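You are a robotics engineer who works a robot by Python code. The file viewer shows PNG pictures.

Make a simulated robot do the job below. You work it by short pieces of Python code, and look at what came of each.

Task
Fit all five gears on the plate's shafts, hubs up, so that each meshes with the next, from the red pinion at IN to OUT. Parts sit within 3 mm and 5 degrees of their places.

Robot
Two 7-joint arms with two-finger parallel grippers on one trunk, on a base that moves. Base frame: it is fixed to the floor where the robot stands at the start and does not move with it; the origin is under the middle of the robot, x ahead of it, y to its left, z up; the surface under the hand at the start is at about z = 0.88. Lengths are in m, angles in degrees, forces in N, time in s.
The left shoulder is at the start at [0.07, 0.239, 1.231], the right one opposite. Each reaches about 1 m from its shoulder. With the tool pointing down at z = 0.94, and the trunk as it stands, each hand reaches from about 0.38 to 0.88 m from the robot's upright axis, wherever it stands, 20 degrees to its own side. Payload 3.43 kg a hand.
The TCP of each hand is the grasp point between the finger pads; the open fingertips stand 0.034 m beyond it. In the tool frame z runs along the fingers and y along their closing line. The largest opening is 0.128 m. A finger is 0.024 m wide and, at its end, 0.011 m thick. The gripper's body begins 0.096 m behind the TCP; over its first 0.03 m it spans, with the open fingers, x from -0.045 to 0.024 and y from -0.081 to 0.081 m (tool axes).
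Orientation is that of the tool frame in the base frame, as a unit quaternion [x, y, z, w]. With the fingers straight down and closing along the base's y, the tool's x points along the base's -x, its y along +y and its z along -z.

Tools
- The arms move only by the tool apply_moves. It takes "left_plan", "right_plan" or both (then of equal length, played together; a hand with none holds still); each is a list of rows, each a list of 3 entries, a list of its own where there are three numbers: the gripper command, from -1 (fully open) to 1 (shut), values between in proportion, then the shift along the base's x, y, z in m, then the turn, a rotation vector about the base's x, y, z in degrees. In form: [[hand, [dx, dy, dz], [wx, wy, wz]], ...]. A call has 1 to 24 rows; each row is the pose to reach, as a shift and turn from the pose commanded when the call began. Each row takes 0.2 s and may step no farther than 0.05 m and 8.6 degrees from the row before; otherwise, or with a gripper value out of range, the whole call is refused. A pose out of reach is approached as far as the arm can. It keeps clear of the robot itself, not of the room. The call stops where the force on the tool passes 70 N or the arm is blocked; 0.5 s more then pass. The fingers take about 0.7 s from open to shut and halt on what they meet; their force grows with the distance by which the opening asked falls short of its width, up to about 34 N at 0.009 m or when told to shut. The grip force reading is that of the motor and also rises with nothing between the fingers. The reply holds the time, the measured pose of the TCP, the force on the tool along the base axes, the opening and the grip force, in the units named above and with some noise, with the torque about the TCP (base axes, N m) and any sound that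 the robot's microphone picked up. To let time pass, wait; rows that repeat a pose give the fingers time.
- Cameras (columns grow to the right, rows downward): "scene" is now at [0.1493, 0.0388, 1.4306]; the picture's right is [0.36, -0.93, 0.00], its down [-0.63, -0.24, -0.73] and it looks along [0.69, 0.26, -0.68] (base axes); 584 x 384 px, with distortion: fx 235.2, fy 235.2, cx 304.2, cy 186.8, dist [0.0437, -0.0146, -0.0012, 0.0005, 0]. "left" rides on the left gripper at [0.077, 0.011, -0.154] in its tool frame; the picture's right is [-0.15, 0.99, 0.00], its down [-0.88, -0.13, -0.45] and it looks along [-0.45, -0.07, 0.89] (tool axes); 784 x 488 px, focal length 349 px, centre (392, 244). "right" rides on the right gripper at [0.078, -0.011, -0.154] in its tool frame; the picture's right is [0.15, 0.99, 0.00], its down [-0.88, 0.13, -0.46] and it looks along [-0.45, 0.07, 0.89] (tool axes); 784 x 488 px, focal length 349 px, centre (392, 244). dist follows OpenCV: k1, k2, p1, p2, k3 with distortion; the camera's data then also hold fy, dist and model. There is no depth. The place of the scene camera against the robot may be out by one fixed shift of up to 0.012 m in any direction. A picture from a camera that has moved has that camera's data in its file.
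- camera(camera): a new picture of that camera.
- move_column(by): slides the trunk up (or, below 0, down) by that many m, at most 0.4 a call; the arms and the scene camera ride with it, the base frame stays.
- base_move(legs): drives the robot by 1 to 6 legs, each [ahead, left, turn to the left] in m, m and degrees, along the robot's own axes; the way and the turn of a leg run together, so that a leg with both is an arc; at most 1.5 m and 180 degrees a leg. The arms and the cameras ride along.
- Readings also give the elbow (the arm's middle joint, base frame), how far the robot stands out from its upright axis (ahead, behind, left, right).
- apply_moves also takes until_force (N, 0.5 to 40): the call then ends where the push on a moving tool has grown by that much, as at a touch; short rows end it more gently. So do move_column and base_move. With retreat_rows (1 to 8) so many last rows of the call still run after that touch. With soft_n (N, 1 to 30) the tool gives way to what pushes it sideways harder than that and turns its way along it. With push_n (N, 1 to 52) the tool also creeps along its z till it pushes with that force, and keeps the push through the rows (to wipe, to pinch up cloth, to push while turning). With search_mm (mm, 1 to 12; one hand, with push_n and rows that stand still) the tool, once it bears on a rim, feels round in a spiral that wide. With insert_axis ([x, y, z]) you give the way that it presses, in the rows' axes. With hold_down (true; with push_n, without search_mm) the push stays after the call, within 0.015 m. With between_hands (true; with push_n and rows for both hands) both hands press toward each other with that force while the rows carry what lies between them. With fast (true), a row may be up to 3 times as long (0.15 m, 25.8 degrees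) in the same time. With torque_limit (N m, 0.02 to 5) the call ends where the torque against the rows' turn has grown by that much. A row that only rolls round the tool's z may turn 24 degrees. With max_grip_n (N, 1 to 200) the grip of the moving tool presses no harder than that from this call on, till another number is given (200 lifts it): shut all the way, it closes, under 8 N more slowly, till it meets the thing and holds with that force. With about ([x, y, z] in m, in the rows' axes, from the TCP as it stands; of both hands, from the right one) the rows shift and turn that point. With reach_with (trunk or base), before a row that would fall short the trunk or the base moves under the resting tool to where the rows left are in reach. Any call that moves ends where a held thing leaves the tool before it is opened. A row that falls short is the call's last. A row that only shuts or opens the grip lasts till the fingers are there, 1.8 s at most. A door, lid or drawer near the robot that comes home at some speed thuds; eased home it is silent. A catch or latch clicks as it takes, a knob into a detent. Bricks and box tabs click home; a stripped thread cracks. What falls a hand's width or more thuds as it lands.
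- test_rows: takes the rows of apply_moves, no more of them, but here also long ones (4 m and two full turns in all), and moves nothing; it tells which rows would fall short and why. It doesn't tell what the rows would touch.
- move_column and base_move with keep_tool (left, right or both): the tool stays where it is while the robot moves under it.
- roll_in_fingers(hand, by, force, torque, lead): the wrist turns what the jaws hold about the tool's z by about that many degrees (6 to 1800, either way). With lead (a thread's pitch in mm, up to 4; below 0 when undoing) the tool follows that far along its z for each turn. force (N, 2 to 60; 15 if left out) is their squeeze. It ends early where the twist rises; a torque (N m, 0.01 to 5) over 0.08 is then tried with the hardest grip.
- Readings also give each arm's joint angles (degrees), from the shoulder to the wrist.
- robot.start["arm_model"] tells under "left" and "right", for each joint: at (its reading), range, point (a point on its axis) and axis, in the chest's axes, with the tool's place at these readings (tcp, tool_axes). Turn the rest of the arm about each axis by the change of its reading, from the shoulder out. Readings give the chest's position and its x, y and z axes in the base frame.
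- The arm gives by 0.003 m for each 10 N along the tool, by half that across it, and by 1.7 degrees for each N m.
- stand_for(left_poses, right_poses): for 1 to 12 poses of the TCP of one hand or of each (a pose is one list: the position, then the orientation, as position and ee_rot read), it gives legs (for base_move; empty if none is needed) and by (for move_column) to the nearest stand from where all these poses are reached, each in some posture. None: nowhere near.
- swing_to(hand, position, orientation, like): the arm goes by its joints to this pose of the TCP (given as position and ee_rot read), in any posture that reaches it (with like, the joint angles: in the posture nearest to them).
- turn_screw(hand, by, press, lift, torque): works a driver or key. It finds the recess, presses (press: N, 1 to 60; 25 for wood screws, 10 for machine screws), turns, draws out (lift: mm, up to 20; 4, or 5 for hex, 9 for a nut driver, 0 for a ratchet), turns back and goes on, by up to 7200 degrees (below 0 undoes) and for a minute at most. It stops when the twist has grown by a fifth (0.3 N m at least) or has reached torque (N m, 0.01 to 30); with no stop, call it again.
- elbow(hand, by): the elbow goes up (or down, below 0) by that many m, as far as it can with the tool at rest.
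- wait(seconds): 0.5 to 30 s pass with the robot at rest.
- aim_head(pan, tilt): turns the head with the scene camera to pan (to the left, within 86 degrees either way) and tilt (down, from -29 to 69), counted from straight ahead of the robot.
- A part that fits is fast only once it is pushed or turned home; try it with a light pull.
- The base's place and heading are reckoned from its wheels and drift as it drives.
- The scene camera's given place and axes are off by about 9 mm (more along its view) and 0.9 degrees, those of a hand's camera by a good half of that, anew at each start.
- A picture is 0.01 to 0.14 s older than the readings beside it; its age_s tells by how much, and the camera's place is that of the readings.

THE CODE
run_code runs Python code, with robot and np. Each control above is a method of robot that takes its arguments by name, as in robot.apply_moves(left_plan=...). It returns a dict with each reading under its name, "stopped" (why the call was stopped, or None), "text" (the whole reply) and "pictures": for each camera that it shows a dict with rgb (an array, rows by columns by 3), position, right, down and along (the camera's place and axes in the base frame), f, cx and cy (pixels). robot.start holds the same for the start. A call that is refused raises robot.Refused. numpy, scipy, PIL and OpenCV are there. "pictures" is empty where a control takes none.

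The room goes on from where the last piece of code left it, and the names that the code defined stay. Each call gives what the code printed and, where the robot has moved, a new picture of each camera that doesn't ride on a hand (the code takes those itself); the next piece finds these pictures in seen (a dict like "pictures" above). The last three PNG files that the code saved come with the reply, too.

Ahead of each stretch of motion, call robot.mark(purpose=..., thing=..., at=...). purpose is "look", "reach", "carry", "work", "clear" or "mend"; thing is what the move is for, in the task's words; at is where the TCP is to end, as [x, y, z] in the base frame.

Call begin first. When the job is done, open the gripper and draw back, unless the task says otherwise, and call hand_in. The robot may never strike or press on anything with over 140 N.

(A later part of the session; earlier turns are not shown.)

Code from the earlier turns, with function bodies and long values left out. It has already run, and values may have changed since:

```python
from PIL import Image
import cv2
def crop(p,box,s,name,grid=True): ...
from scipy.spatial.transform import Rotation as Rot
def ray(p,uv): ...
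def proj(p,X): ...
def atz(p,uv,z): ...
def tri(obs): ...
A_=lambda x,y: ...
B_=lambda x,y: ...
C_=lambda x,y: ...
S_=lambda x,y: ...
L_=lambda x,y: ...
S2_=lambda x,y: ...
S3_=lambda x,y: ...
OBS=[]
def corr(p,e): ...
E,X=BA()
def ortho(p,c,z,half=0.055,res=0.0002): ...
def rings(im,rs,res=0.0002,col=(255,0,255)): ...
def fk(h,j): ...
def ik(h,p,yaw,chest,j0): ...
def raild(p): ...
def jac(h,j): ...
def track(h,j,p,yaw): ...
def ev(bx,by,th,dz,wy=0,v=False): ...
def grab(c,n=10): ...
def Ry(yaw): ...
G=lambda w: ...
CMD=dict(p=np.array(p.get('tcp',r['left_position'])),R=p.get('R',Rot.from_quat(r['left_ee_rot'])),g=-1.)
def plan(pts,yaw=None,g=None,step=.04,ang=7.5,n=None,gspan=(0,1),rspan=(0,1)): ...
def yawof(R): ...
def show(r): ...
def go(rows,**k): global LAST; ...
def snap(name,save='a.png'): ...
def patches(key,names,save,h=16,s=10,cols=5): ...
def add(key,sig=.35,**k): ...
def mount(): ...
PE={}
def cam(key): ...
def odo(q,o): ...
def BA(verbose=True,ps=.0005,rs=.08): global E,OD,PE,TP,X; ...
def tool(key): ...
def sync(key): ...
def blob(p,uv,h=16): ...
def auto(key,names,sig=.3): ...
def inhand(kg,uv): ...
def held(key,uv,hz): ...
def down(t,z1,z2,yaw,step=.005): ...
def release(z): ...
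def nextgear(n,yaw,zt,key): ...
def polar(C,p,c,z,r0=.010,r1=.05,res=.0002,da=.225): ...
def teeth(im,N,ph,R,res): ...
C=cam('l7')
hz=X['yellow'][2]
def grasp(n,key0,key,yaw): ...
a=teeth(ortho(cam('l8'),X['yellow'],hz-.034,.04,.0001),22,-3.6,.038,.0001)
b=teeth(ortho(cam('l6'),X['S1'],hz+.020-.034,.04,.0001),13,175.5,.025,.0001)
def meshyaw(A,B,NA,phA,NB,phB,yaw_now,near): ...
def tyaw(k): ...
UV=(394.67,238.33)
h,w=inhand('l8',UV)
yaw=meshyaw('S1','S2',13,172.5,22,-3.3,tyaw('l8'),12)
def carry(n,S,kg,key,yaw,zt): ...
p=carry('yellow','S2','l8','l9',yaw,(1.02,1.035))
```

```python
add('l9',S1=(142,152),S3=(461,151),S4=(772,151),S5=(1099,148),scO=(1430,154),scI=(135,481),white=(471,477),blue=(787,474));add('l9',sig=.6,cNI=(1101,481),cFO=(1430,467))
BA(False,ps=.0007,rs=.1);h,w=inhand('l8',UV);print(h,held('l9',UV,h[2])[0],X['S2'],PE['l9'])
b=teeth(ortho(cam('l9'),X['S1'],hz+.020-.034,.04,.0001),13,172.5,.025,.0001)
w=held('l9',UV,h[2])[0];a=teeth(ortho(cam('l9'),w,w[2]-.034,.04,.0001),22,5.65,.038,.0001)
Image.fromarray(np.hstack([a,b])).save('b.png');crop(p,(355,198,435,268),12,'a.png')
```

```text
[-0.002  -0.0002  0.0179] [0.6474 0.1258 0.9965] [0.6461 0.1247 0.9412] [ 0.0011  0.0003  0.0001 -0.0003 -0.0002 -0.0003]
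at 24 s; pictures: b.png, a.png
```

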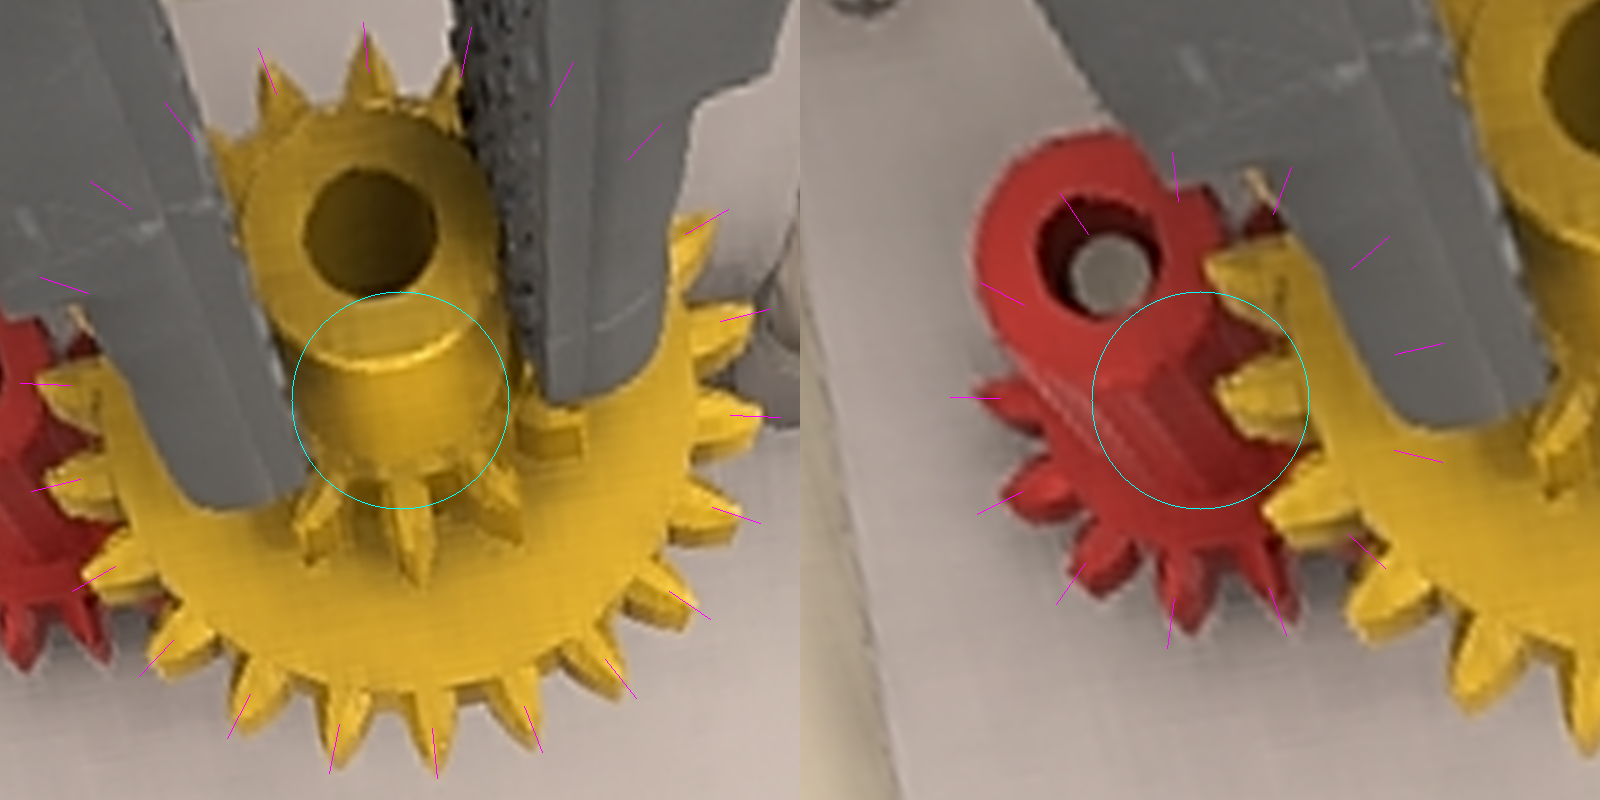

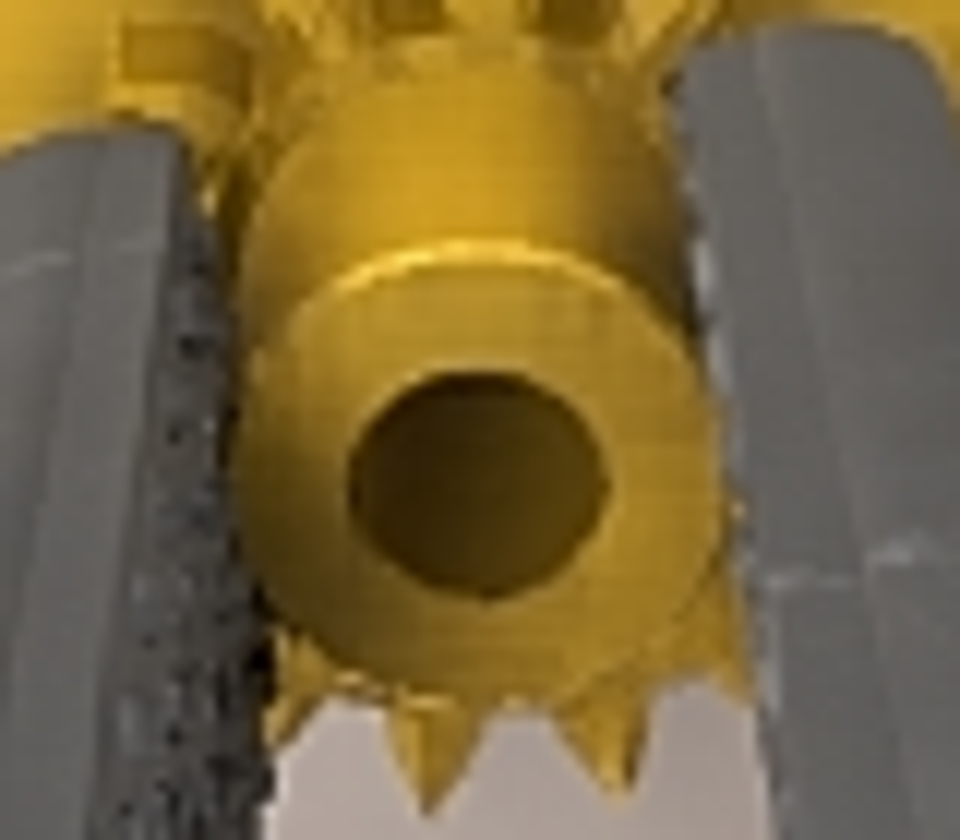

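```python
def insert(n,S,k0,key,yaw,gain=.8,F=8):
    w,t0,R0=held(k0,UV,h[2]);sync(k0)
    tcp=w-R0@h;t=X[S]-Ry(yaw).apply(h);d=(t-tcp)[:2]*gain;print('corr',d)
    zs=X[S][2]+.0033+h[2];print('seat z',zs)
    robot.mark(purpose='carry',thing=n+' gear',at=[*t[:2],zs])
    r=go(down(t0[:2]+d,t0[2]-.004,zs-.004,yaw),until_force=F);p=snap(key);print(tool(key)[0],'hub over shaft',tool(key)[0][2]-h[2]-X[S][2],tyaw(key));return p
p=insert('yellow','S2','l9','l10',yaw-.5)
```

```text
corr [-0.001 -0.001]
seat z 0.9624066658314032
t 27.6 stop stopped in row 12 (left hand): the force on the tool changed by as much as was asked; the commanded pose now lies on the row's line, as far along as the tool got p [0.6443, 0.1246, 0.9632] yaw 17.4 z [0.004 0.001] F [2.3, 1.5, -1.3] T [0.07, -0.09, -0.02] w 0.0203 33.8 j [-18.6, 113.2, -5.2, 122.5, -83.6, 57.6, -89.2] el [0.5221, 0.3879, 1.3793] chest [0.0052, 0.0005, 1.2319]
[0.6455 0.1247 0.9612] hub over shaft 0.0021114513351657704 17.288449633052497
at 28 s; pictures: scene, a.png
```

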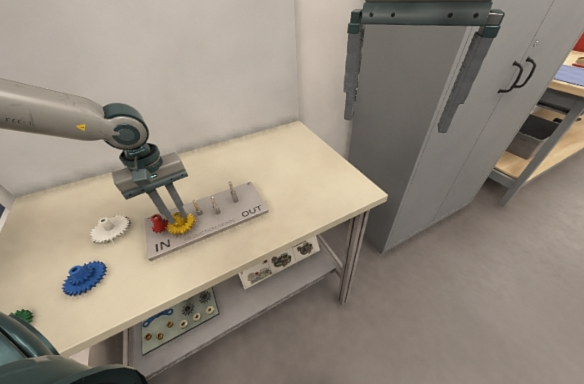

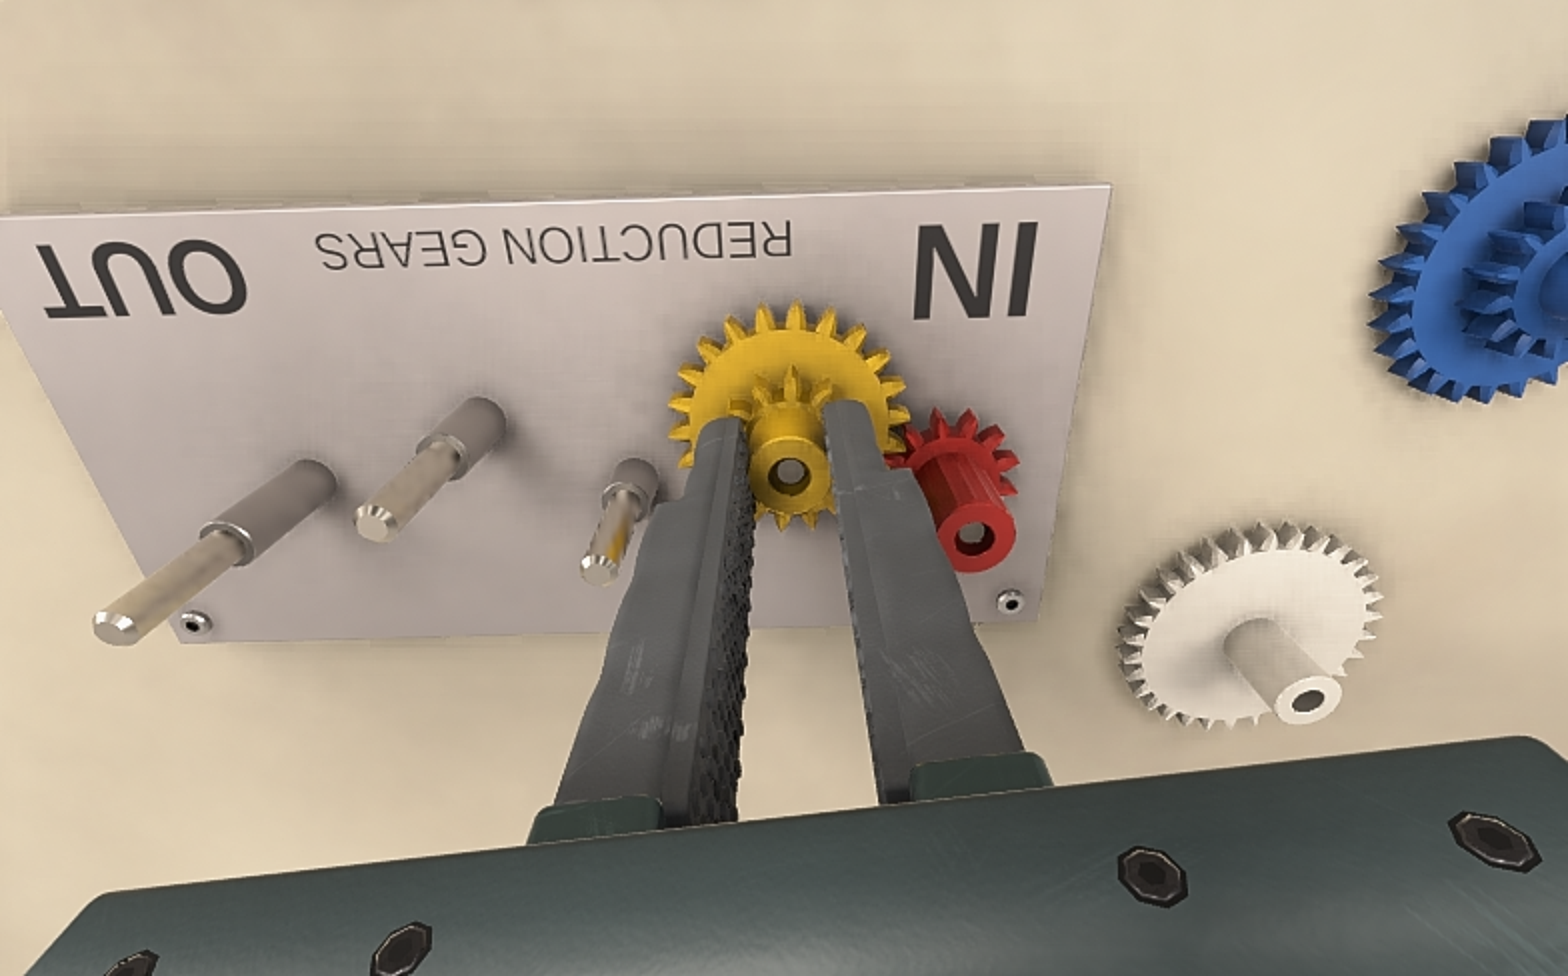

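```python
def release(z):
    g=G(.038);CMD['g']=g
    return [[g,[0,0,0],[0,0,0]]]
sync('l10');CUR='yellow gear'
p=nextgear('blue',18,1.02,'l11');auto('l11',['blue'])
patches('l11',['S1','S2','S3','S4','green','white','scI','cNI','cFI'],'b.png')
C=cam('l11');w=atz(C,OBS[-1][2],hz);print(w,X['blue'])
Image.fromarray(np.hstack([rings(ortho(C,w,hz-d,.05,.000125),[.011,.024,.042],.000125) for d in (.034,.022)])).save('c.png')
```

```text
every row is in reach
t 28.2 stop None p [0.6437, 0.123, 0.9621] yaw 17.4 z [0.002 0.   ] F [-0.3, -0.4, -0.4] T [-0.04, 0.04, -0.04] w 0.0382 0.0 j [-18.8, 113.1, -5.1, 122.5, -83.7, 57.6, -89.2] el [0.5221, 0.3879, 1.3793] chest [0.0038, -0.002, 1.2307]
t 30.7 stop None p [0.5702, 0.3378, 0.9875] yaw 17.6 z [-0.002  0.002] F [-0.3, 0.3, -0.3] T [-0.01, -0.02, -0.02] w 0.0534 0.1 j [27.8, 128.3, -66.5, 126.5, -76.4, 46.5, -121.6] el [0.3582, 0.4795, 1.4487] chest [0.0038, -0.0002, 1.2313]
blue [393.4591 207.3682] [-1.0323  0.2008] [15.6243 16.818 ]
[0.5729 0.338  0.9246] [0.5727 0.3386 0.9245]
at 31 s; pictures: scene, a.png, b.png, c.png
```

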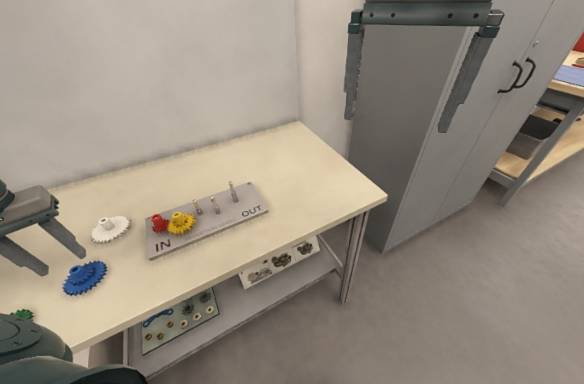

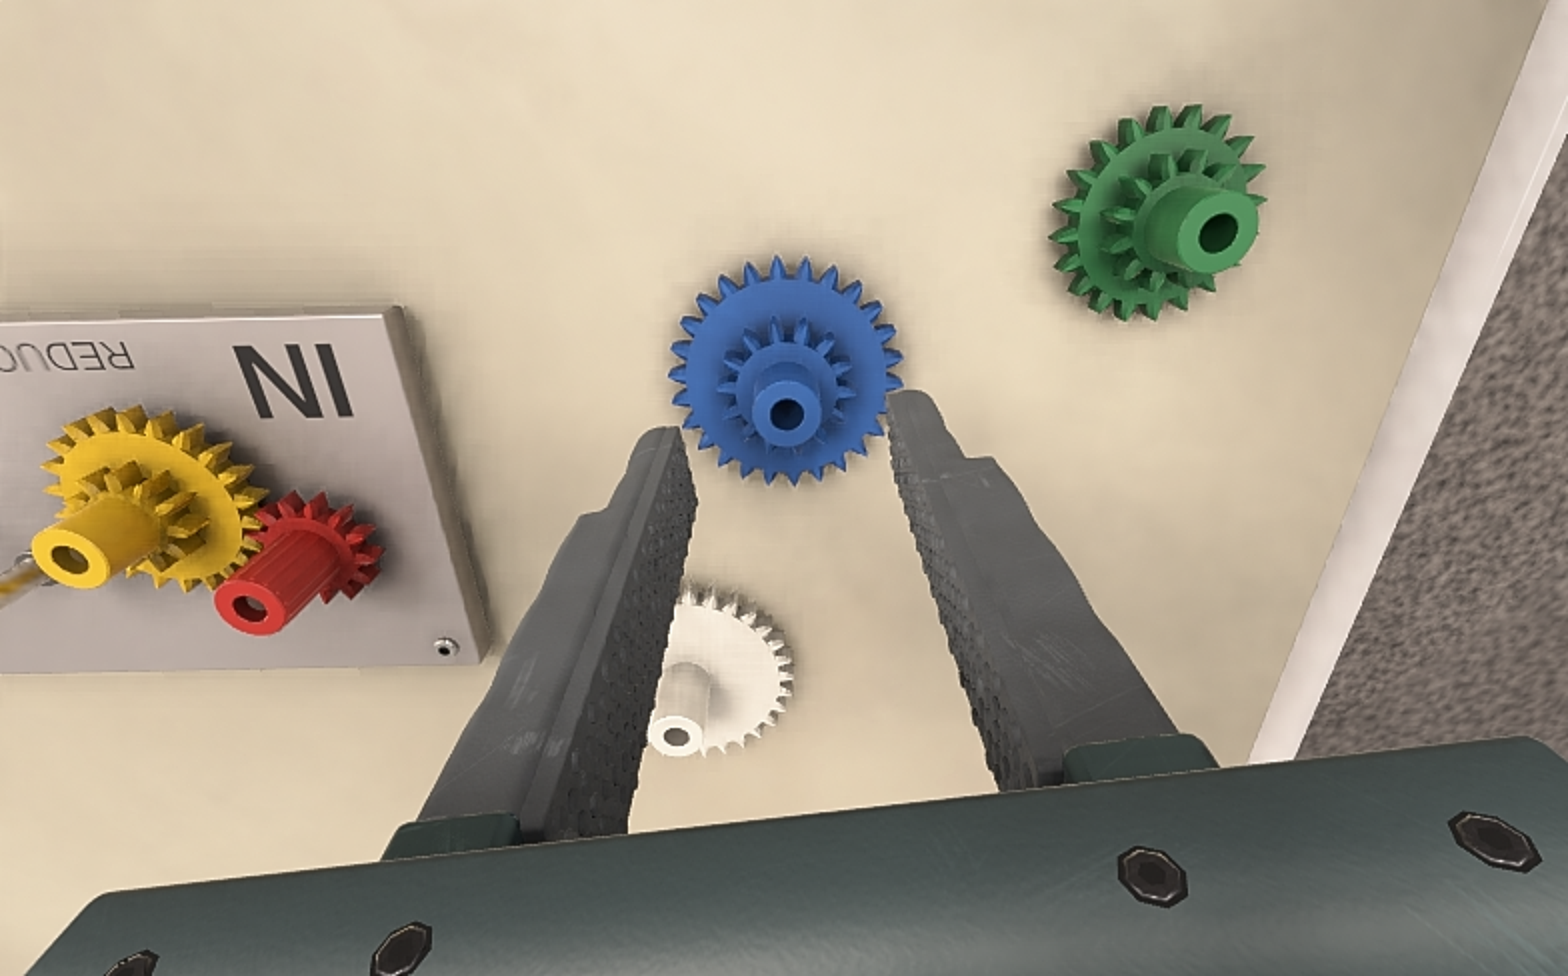

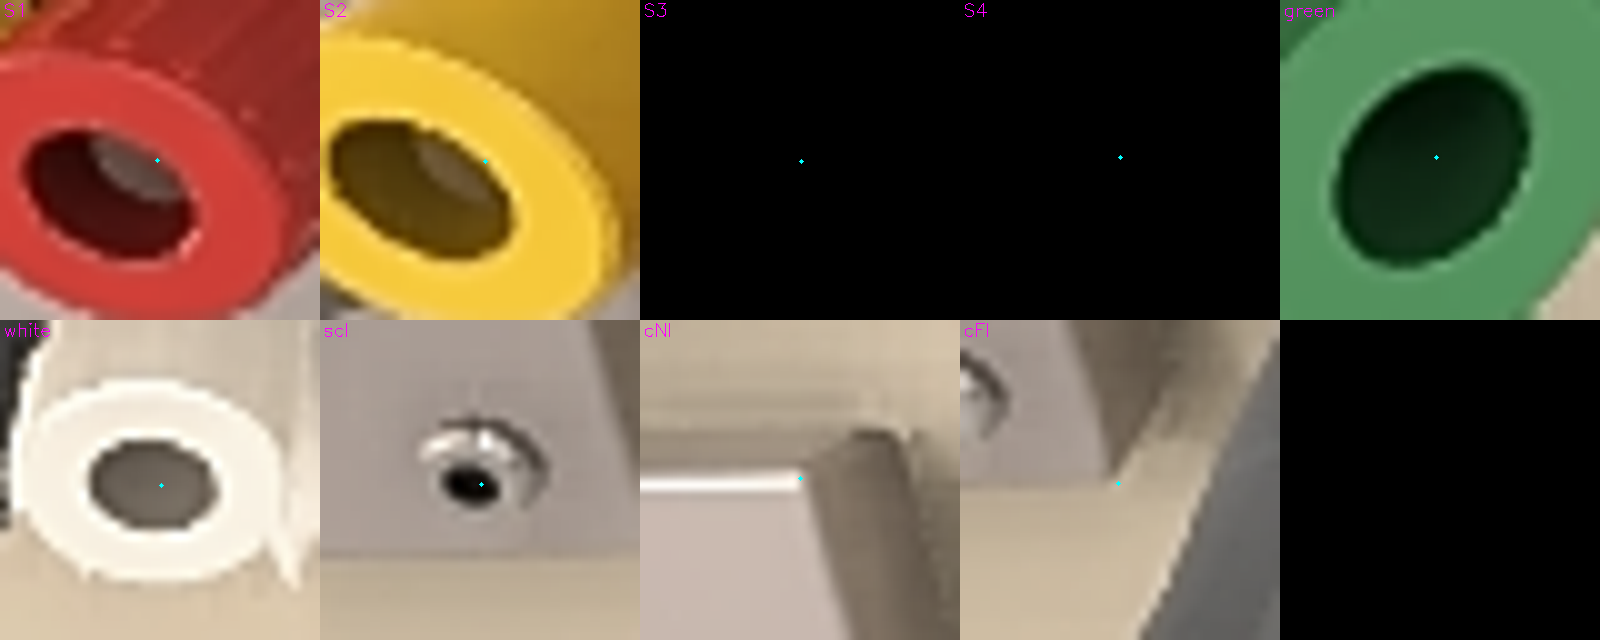

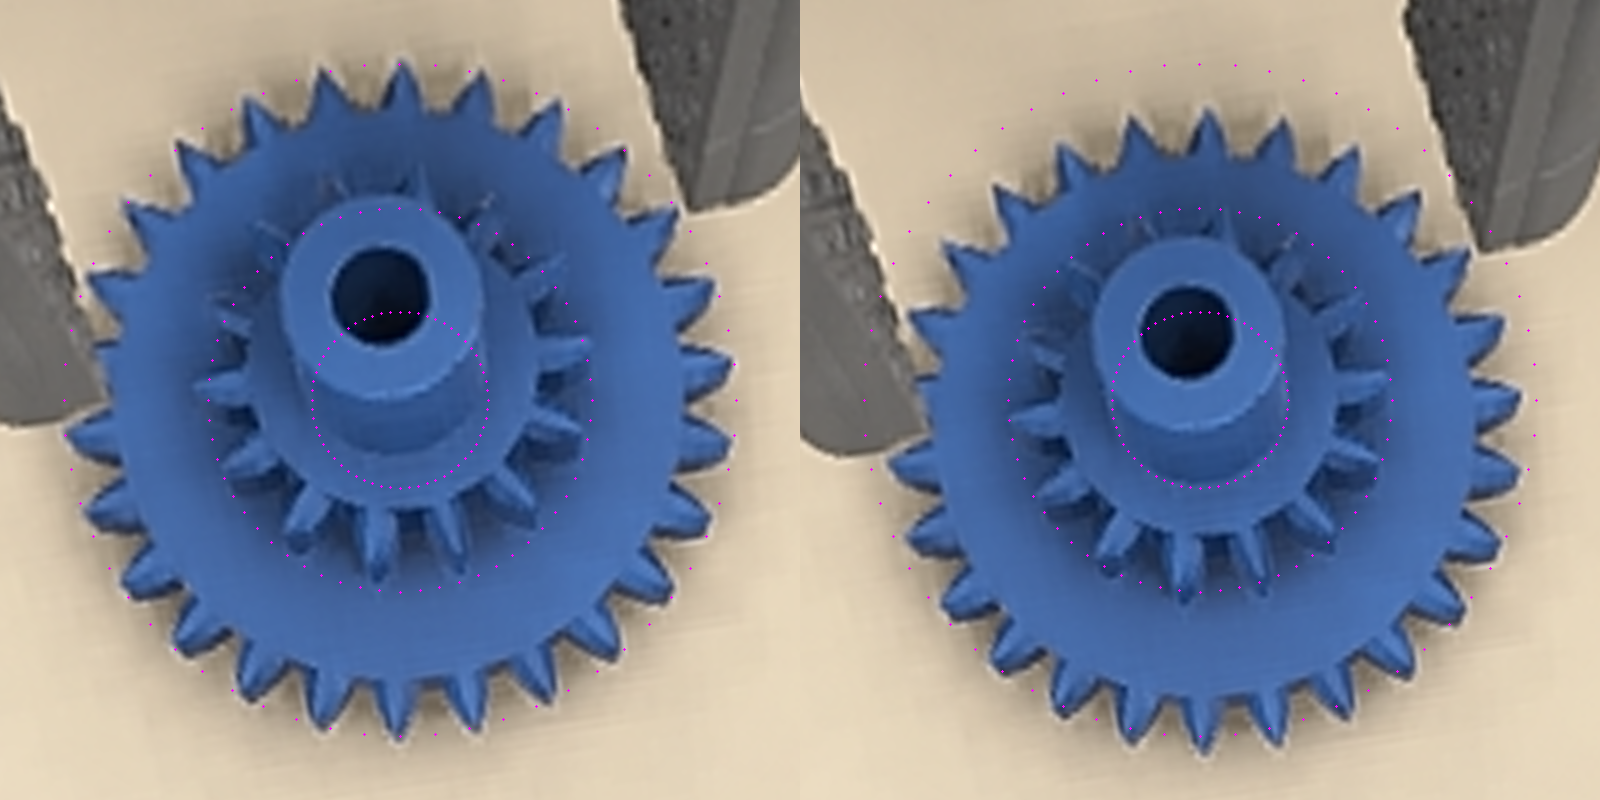

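```python
add('l11',green=(1432,166),white=(153,485),scI=(471,485));add('l11',sig=.6,cNI=(804,478),cFI=(1112,484))
BA(False,ps=.0007,rs=.1);hz=X['blue'][2]
def sync(key,gain=1.):
    t,R=tool(key);CMD['p']=CMD['p']+(t-CMD['p'])*gain;CMD['R']=Rot.from_rotvec((Rot.from_matrix(R)*CMD['R'].inv()).as_rotvec()*gain)*CMD['R']
def grasp(n,key0,key,yaw):
    sync(key0,.7);z=X[n][2]+.0165
    robot.mark(purpose='reach',thing=n+' gear',at=[*X[n][:2],z])
    rows=plan([[*X[n][:2],z]],yaw,G(.04),step=.02);rows+= [[1.,rows[-1][1],rows[-1][2]]]
    go(rows);p=snap(key,None);print(tool(key)[0]);crop(p,(355,198,435,268),12,'a.png');return p
p=grasp('blue','l11','l12',18)
a=teeth(ortho(cam('l12'),X['blue'],hz-.034,.05,.000125),26,-.4,.044,.000125)
b=teeth(ortho(cam('l11'),X['S2'],hz+.020-.022,.04,.0001),11,87.2,.022,.0001)
Image.fromarray(np.hstack([a,b])).save('b.png')
```

```text
t 32.3 stop None p [0.5727, 0.3381, 0.9397] yaw 18.3 z [-0.006  0.001] F [-0.7, -0.8, -0.6] T [-0.04, 0.01, -0.01] w 0.0208 33.9 j [25.4, 123.3, -69.6, 125.4, -83.1, 42.3, -116.4] el [0.387, 0.4766, 1.4219] chest [0.0039, 0.0, 1.2313]
[0.5724 0.338  0.9392]
at 32 s; pictures: scene, a.png, b.png
```

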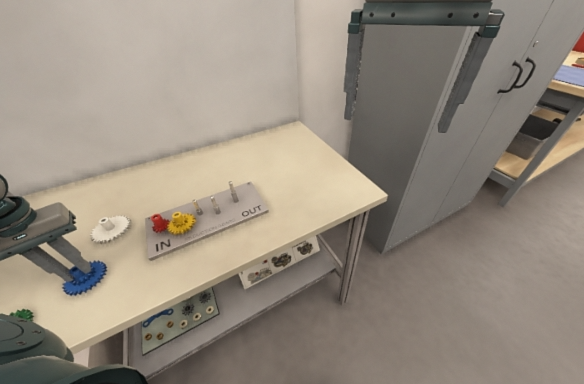

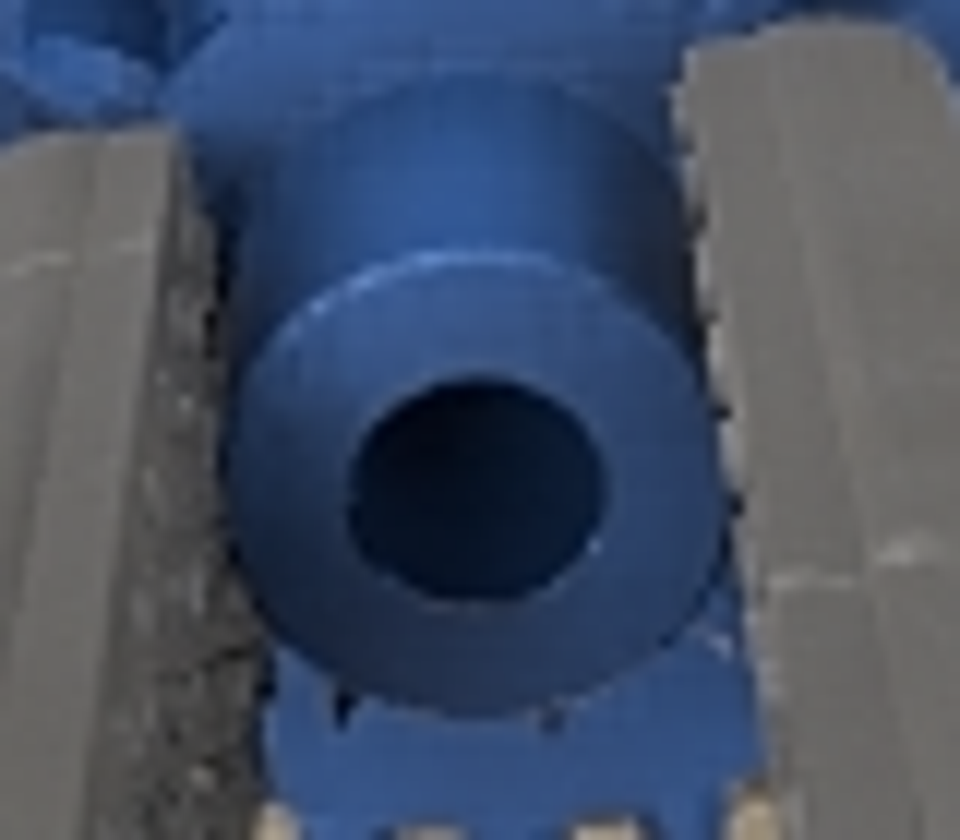

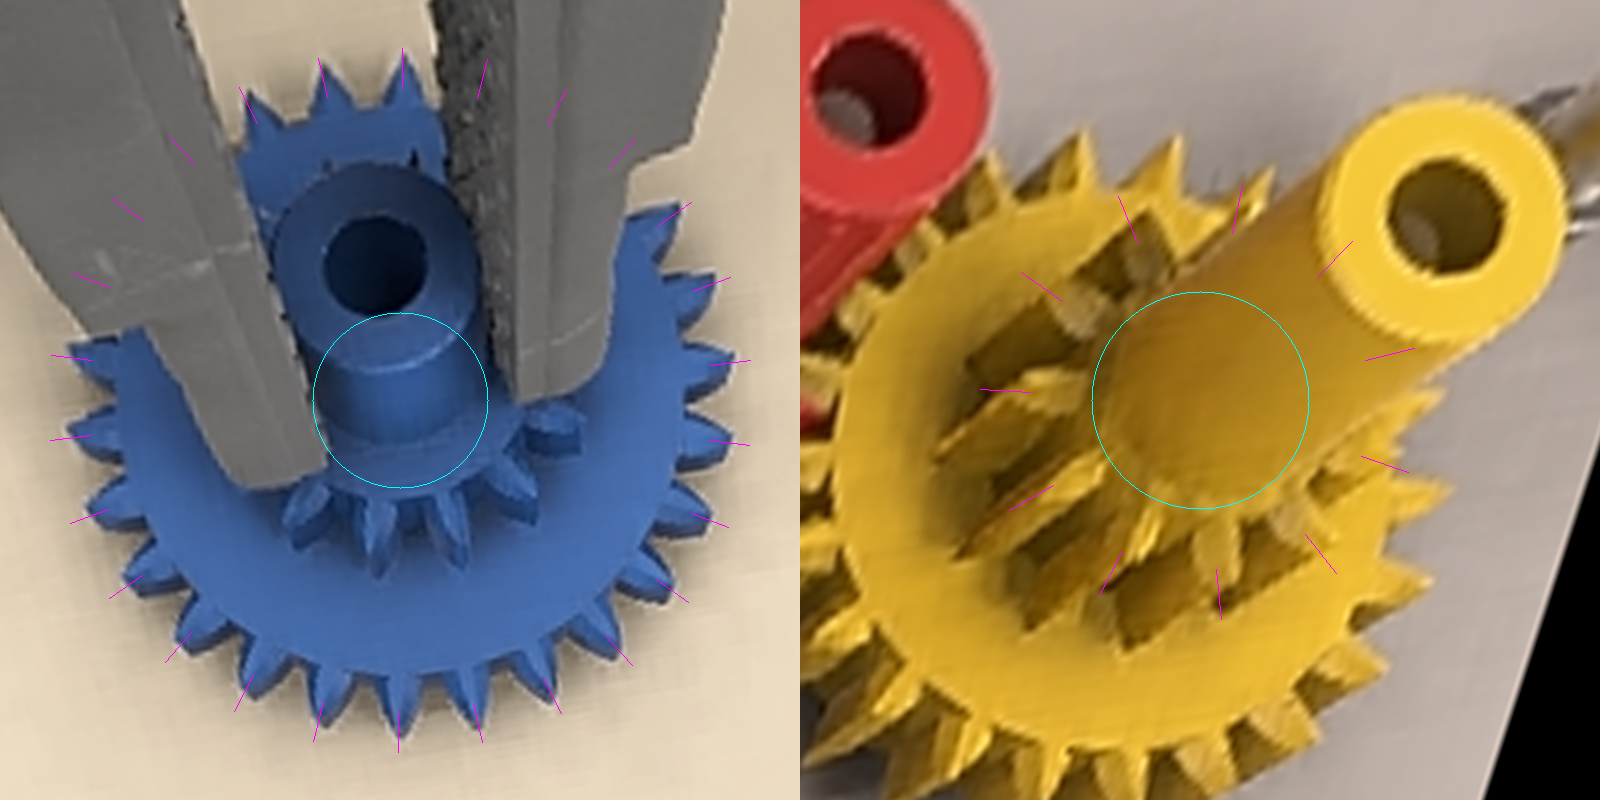

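```python
UV=(394.75,238.83);h,w=inhand('l12',UV);print(h,w)
yaw=meshyaw('S2','S3',11,87.2,26,-.4,tyaw('l12'),12);print(yaw)
p=carry('blue','S3','l12','l13',yaw,(1.03,1.045))
patches('l13',['S1','S2','S4','S5','scO','scI','white','cNI','cFO','cNO'],'b.png')
```

```text
[-0.0006  0.      0.0145] [0.5729 0.3382 0.9247]
5.670696397580215
every row is in reach
t 35.2 stop None p [0.6761, 0.0784, 1.0243] yaw 5.7 z [ 0.    -0.004] F [-0.5, 0.0, -0.8] T [0.01, -0.01, 0.0] w 0.0208 33.8 j [-23.9, 119.3, 6.8, 115.9, -72.7, 61.6, -104.9] el [0.5348, 0.3514, 1.4124] chest [0.0053, -0.0005, 1.2303]
held [0.6745 0.0783 1.0083] shaft [0.6771 0.0784 0.9528] yaw 5.61778231583814
at 35 s; pictures: scene, a.png, b.png
```

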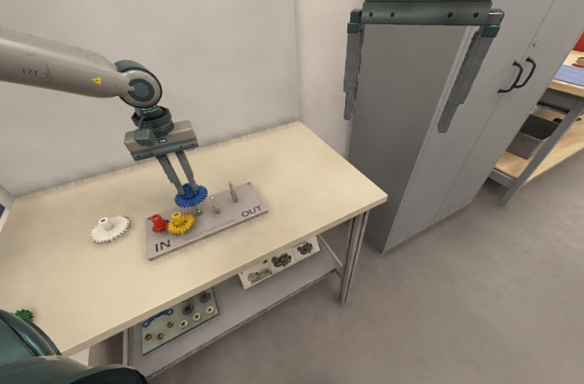

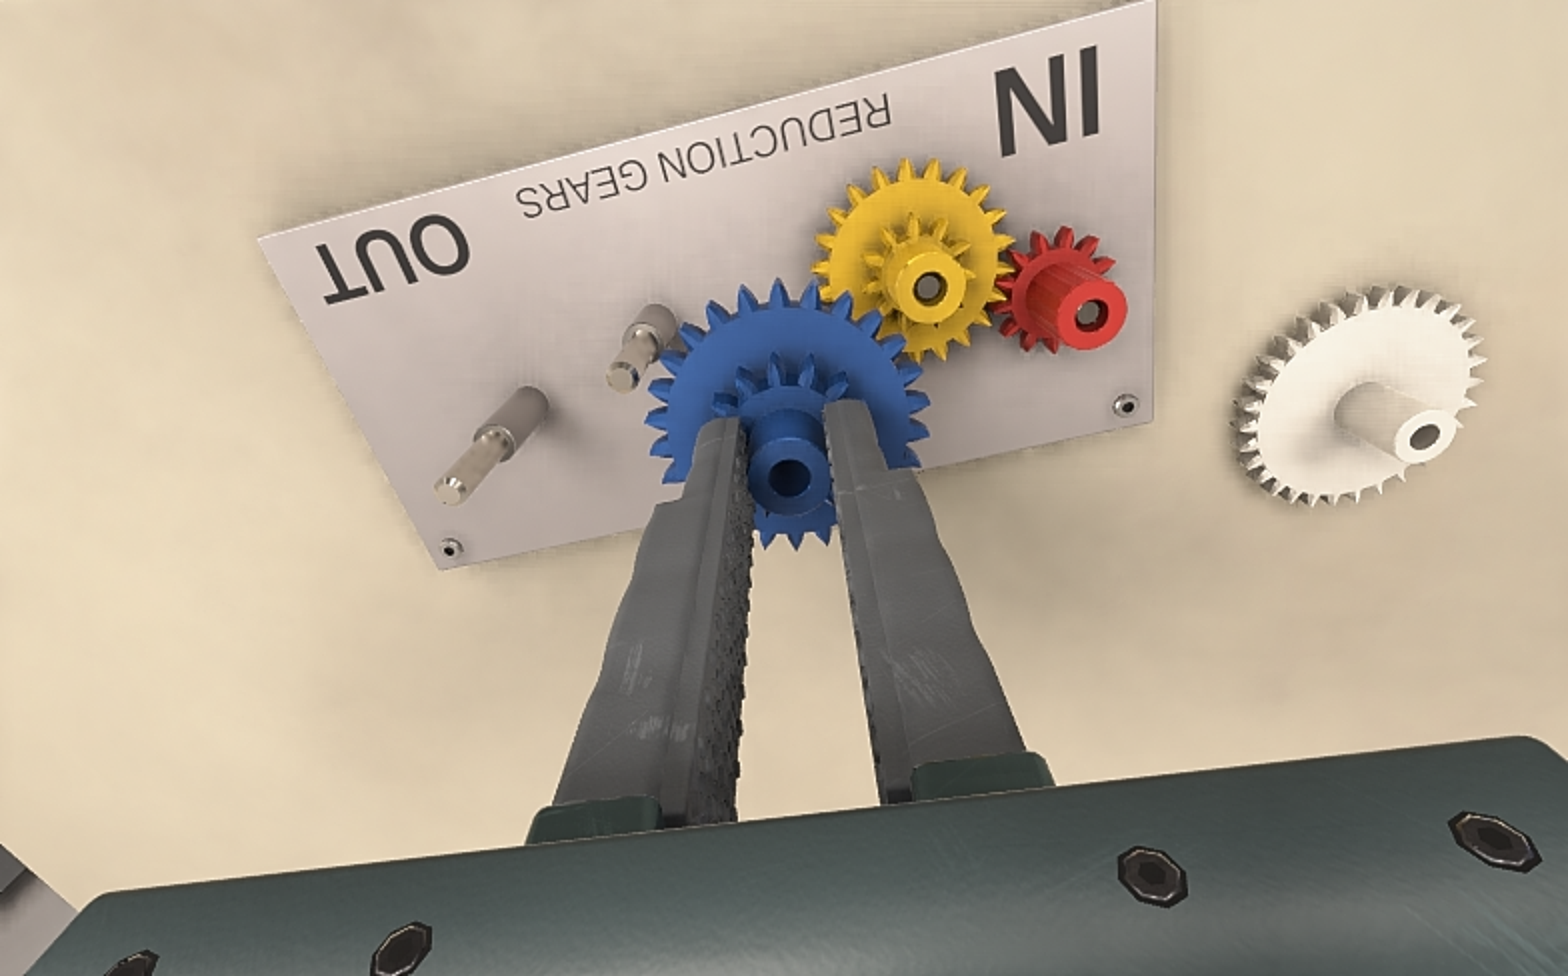

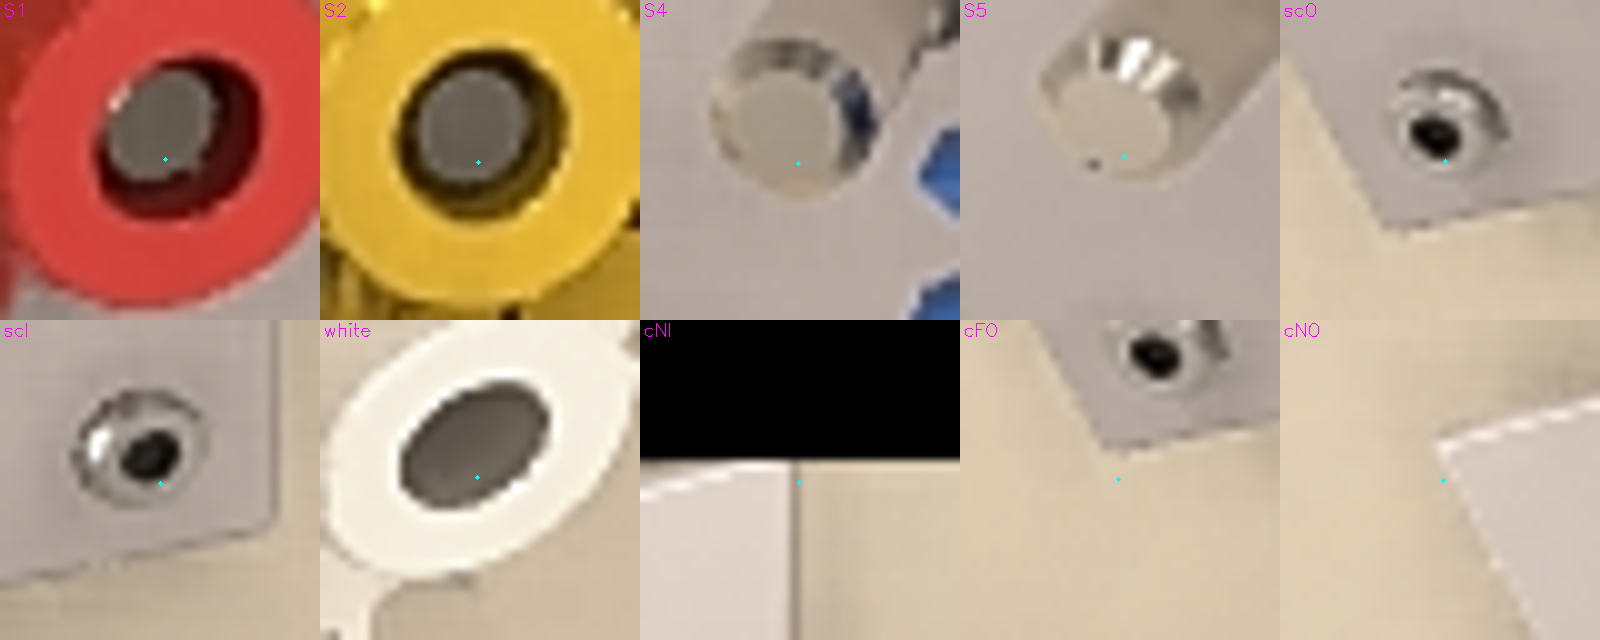

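```python
add('l13',S1=(160,126),S2=(472,127),S4=(786,130),S5=(1112,125),scO=(1434,136),scI=(150,456),white=(475,445));add('l13',sig=.6,cFO=(1110,455),cNO=(1433,443))
BA(False,ps=.001,rs=.1);h,w=inhand('l12',UV);w=held('l13',UV,h[2])[0];print(h,w,X['S3'],PE['l13'],PE['l12'] if 'l12' in PE else '')
assert np.linalg.norm((w-X['S3'])[:2])<.003
p=insert('blue','S3','l13','l14',yaw)
```

```text
[-0.0004  0.      0.0146] [0.6765 0.0786 1.0082] [0.6768 0.0784 0.9528] [ 0.0004  0.0014  0.0003 -0.0016  0.0005  0.0003] 
corr [ 0.0003 -0.0002]
seat z 0.9707106121073082
t 38.4 stop stopped in row 12 (left hand): the force on the tool changed by as much as was asked; the commanded pose now lies on the row's line, as far along as the tool got p [0.6764, 0.0783, 0.9715] yaw 5.5 z [-0.     0.002] F [-1.6, 0.7, 1.7] T [0.02, 0.05, -0.01] w 0.0208 34.2 j [-31.4, 119.3, 6.7, 115.7, -76.9, 55.2, -102.9] el [0.552, 0.3353, 1.3999] chest [0.0038, -0.0017, 1.2304]
[0.6769 0.0787 0.9705] hub over shaft 0.003069707273911648 5.610688007932385
at 38 s; pictures: scene, a.png
```

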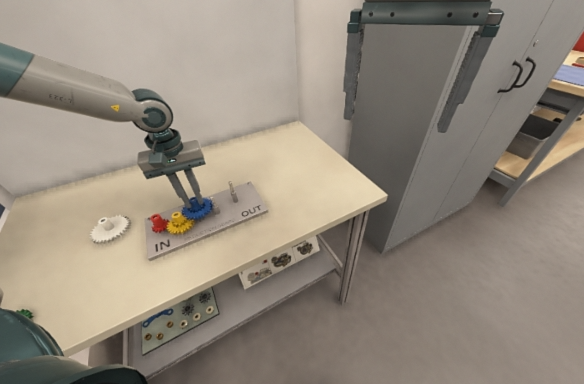

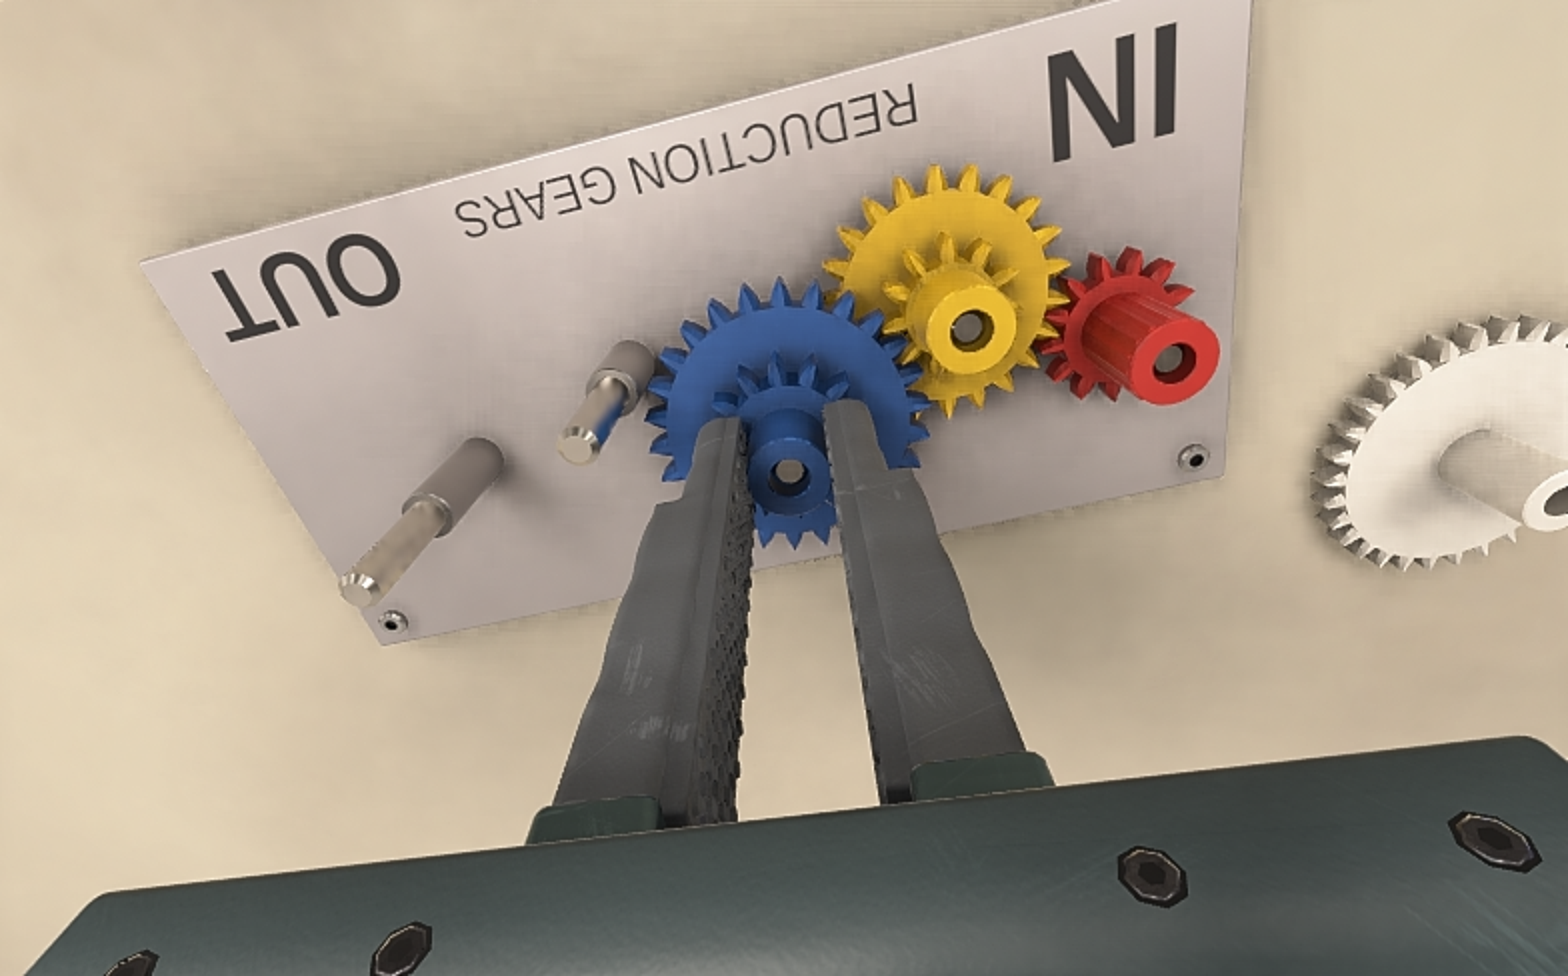

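```python
sync('l14',.5);CUR='blue gear'
p=nextgear('green',25,1.03,'l15');auto('l15',['green'])
C=cam('l15');w=atz(C,OBS[-1][2],hz);print(w,X['green'],tool('l15')[0])
Image.fromarray(np.hstack([rings(ortho(C,w,hz-d,.04,.0001),[.011,.021,.033],.0001) for d in (.034,.022)])).save('c.png')
```

```text
every row is in reach
t 39.2 stop None p [0.6769, 0.0787, 0.9711] yaw 5.5 z [-0.     0.002] F [-0.4, -0.4, -1.2] T [-0.01, 0.01, -0.03] w 0.0375 0.1 j [-31.6, 119.4, 6.8, 115.5, -76.8, 55.2, -103.1] el [0.552, 0.3353, 1.3999] chest [0.0043, -0.0016, 1.2305]
t 42.7 stop None p [0.5016, 0.4487, 0.9863] yaw 25.3 z [0. 0.] F [-0.3, -0.3, -0.2] T [0.03, -0.01, 0.0] w 0.0538 0.1 j [39.4, 138.0, -87.5, 123.9, -72.8, 43.3, -135.5] el [0.2628, 0.5004, 1.4616] chest [0.0038, 0.0008, 1.2313]
green [394.0891 204.3104] [-0.637   2.7958] [15.9351 16.8988]
[0.5028 0.4488 0.9247] [0.501  0.4487 0.9247] [0.5029 0.4487 0.9867]
at 43 s; pictures: scene, a.png, c.png
```

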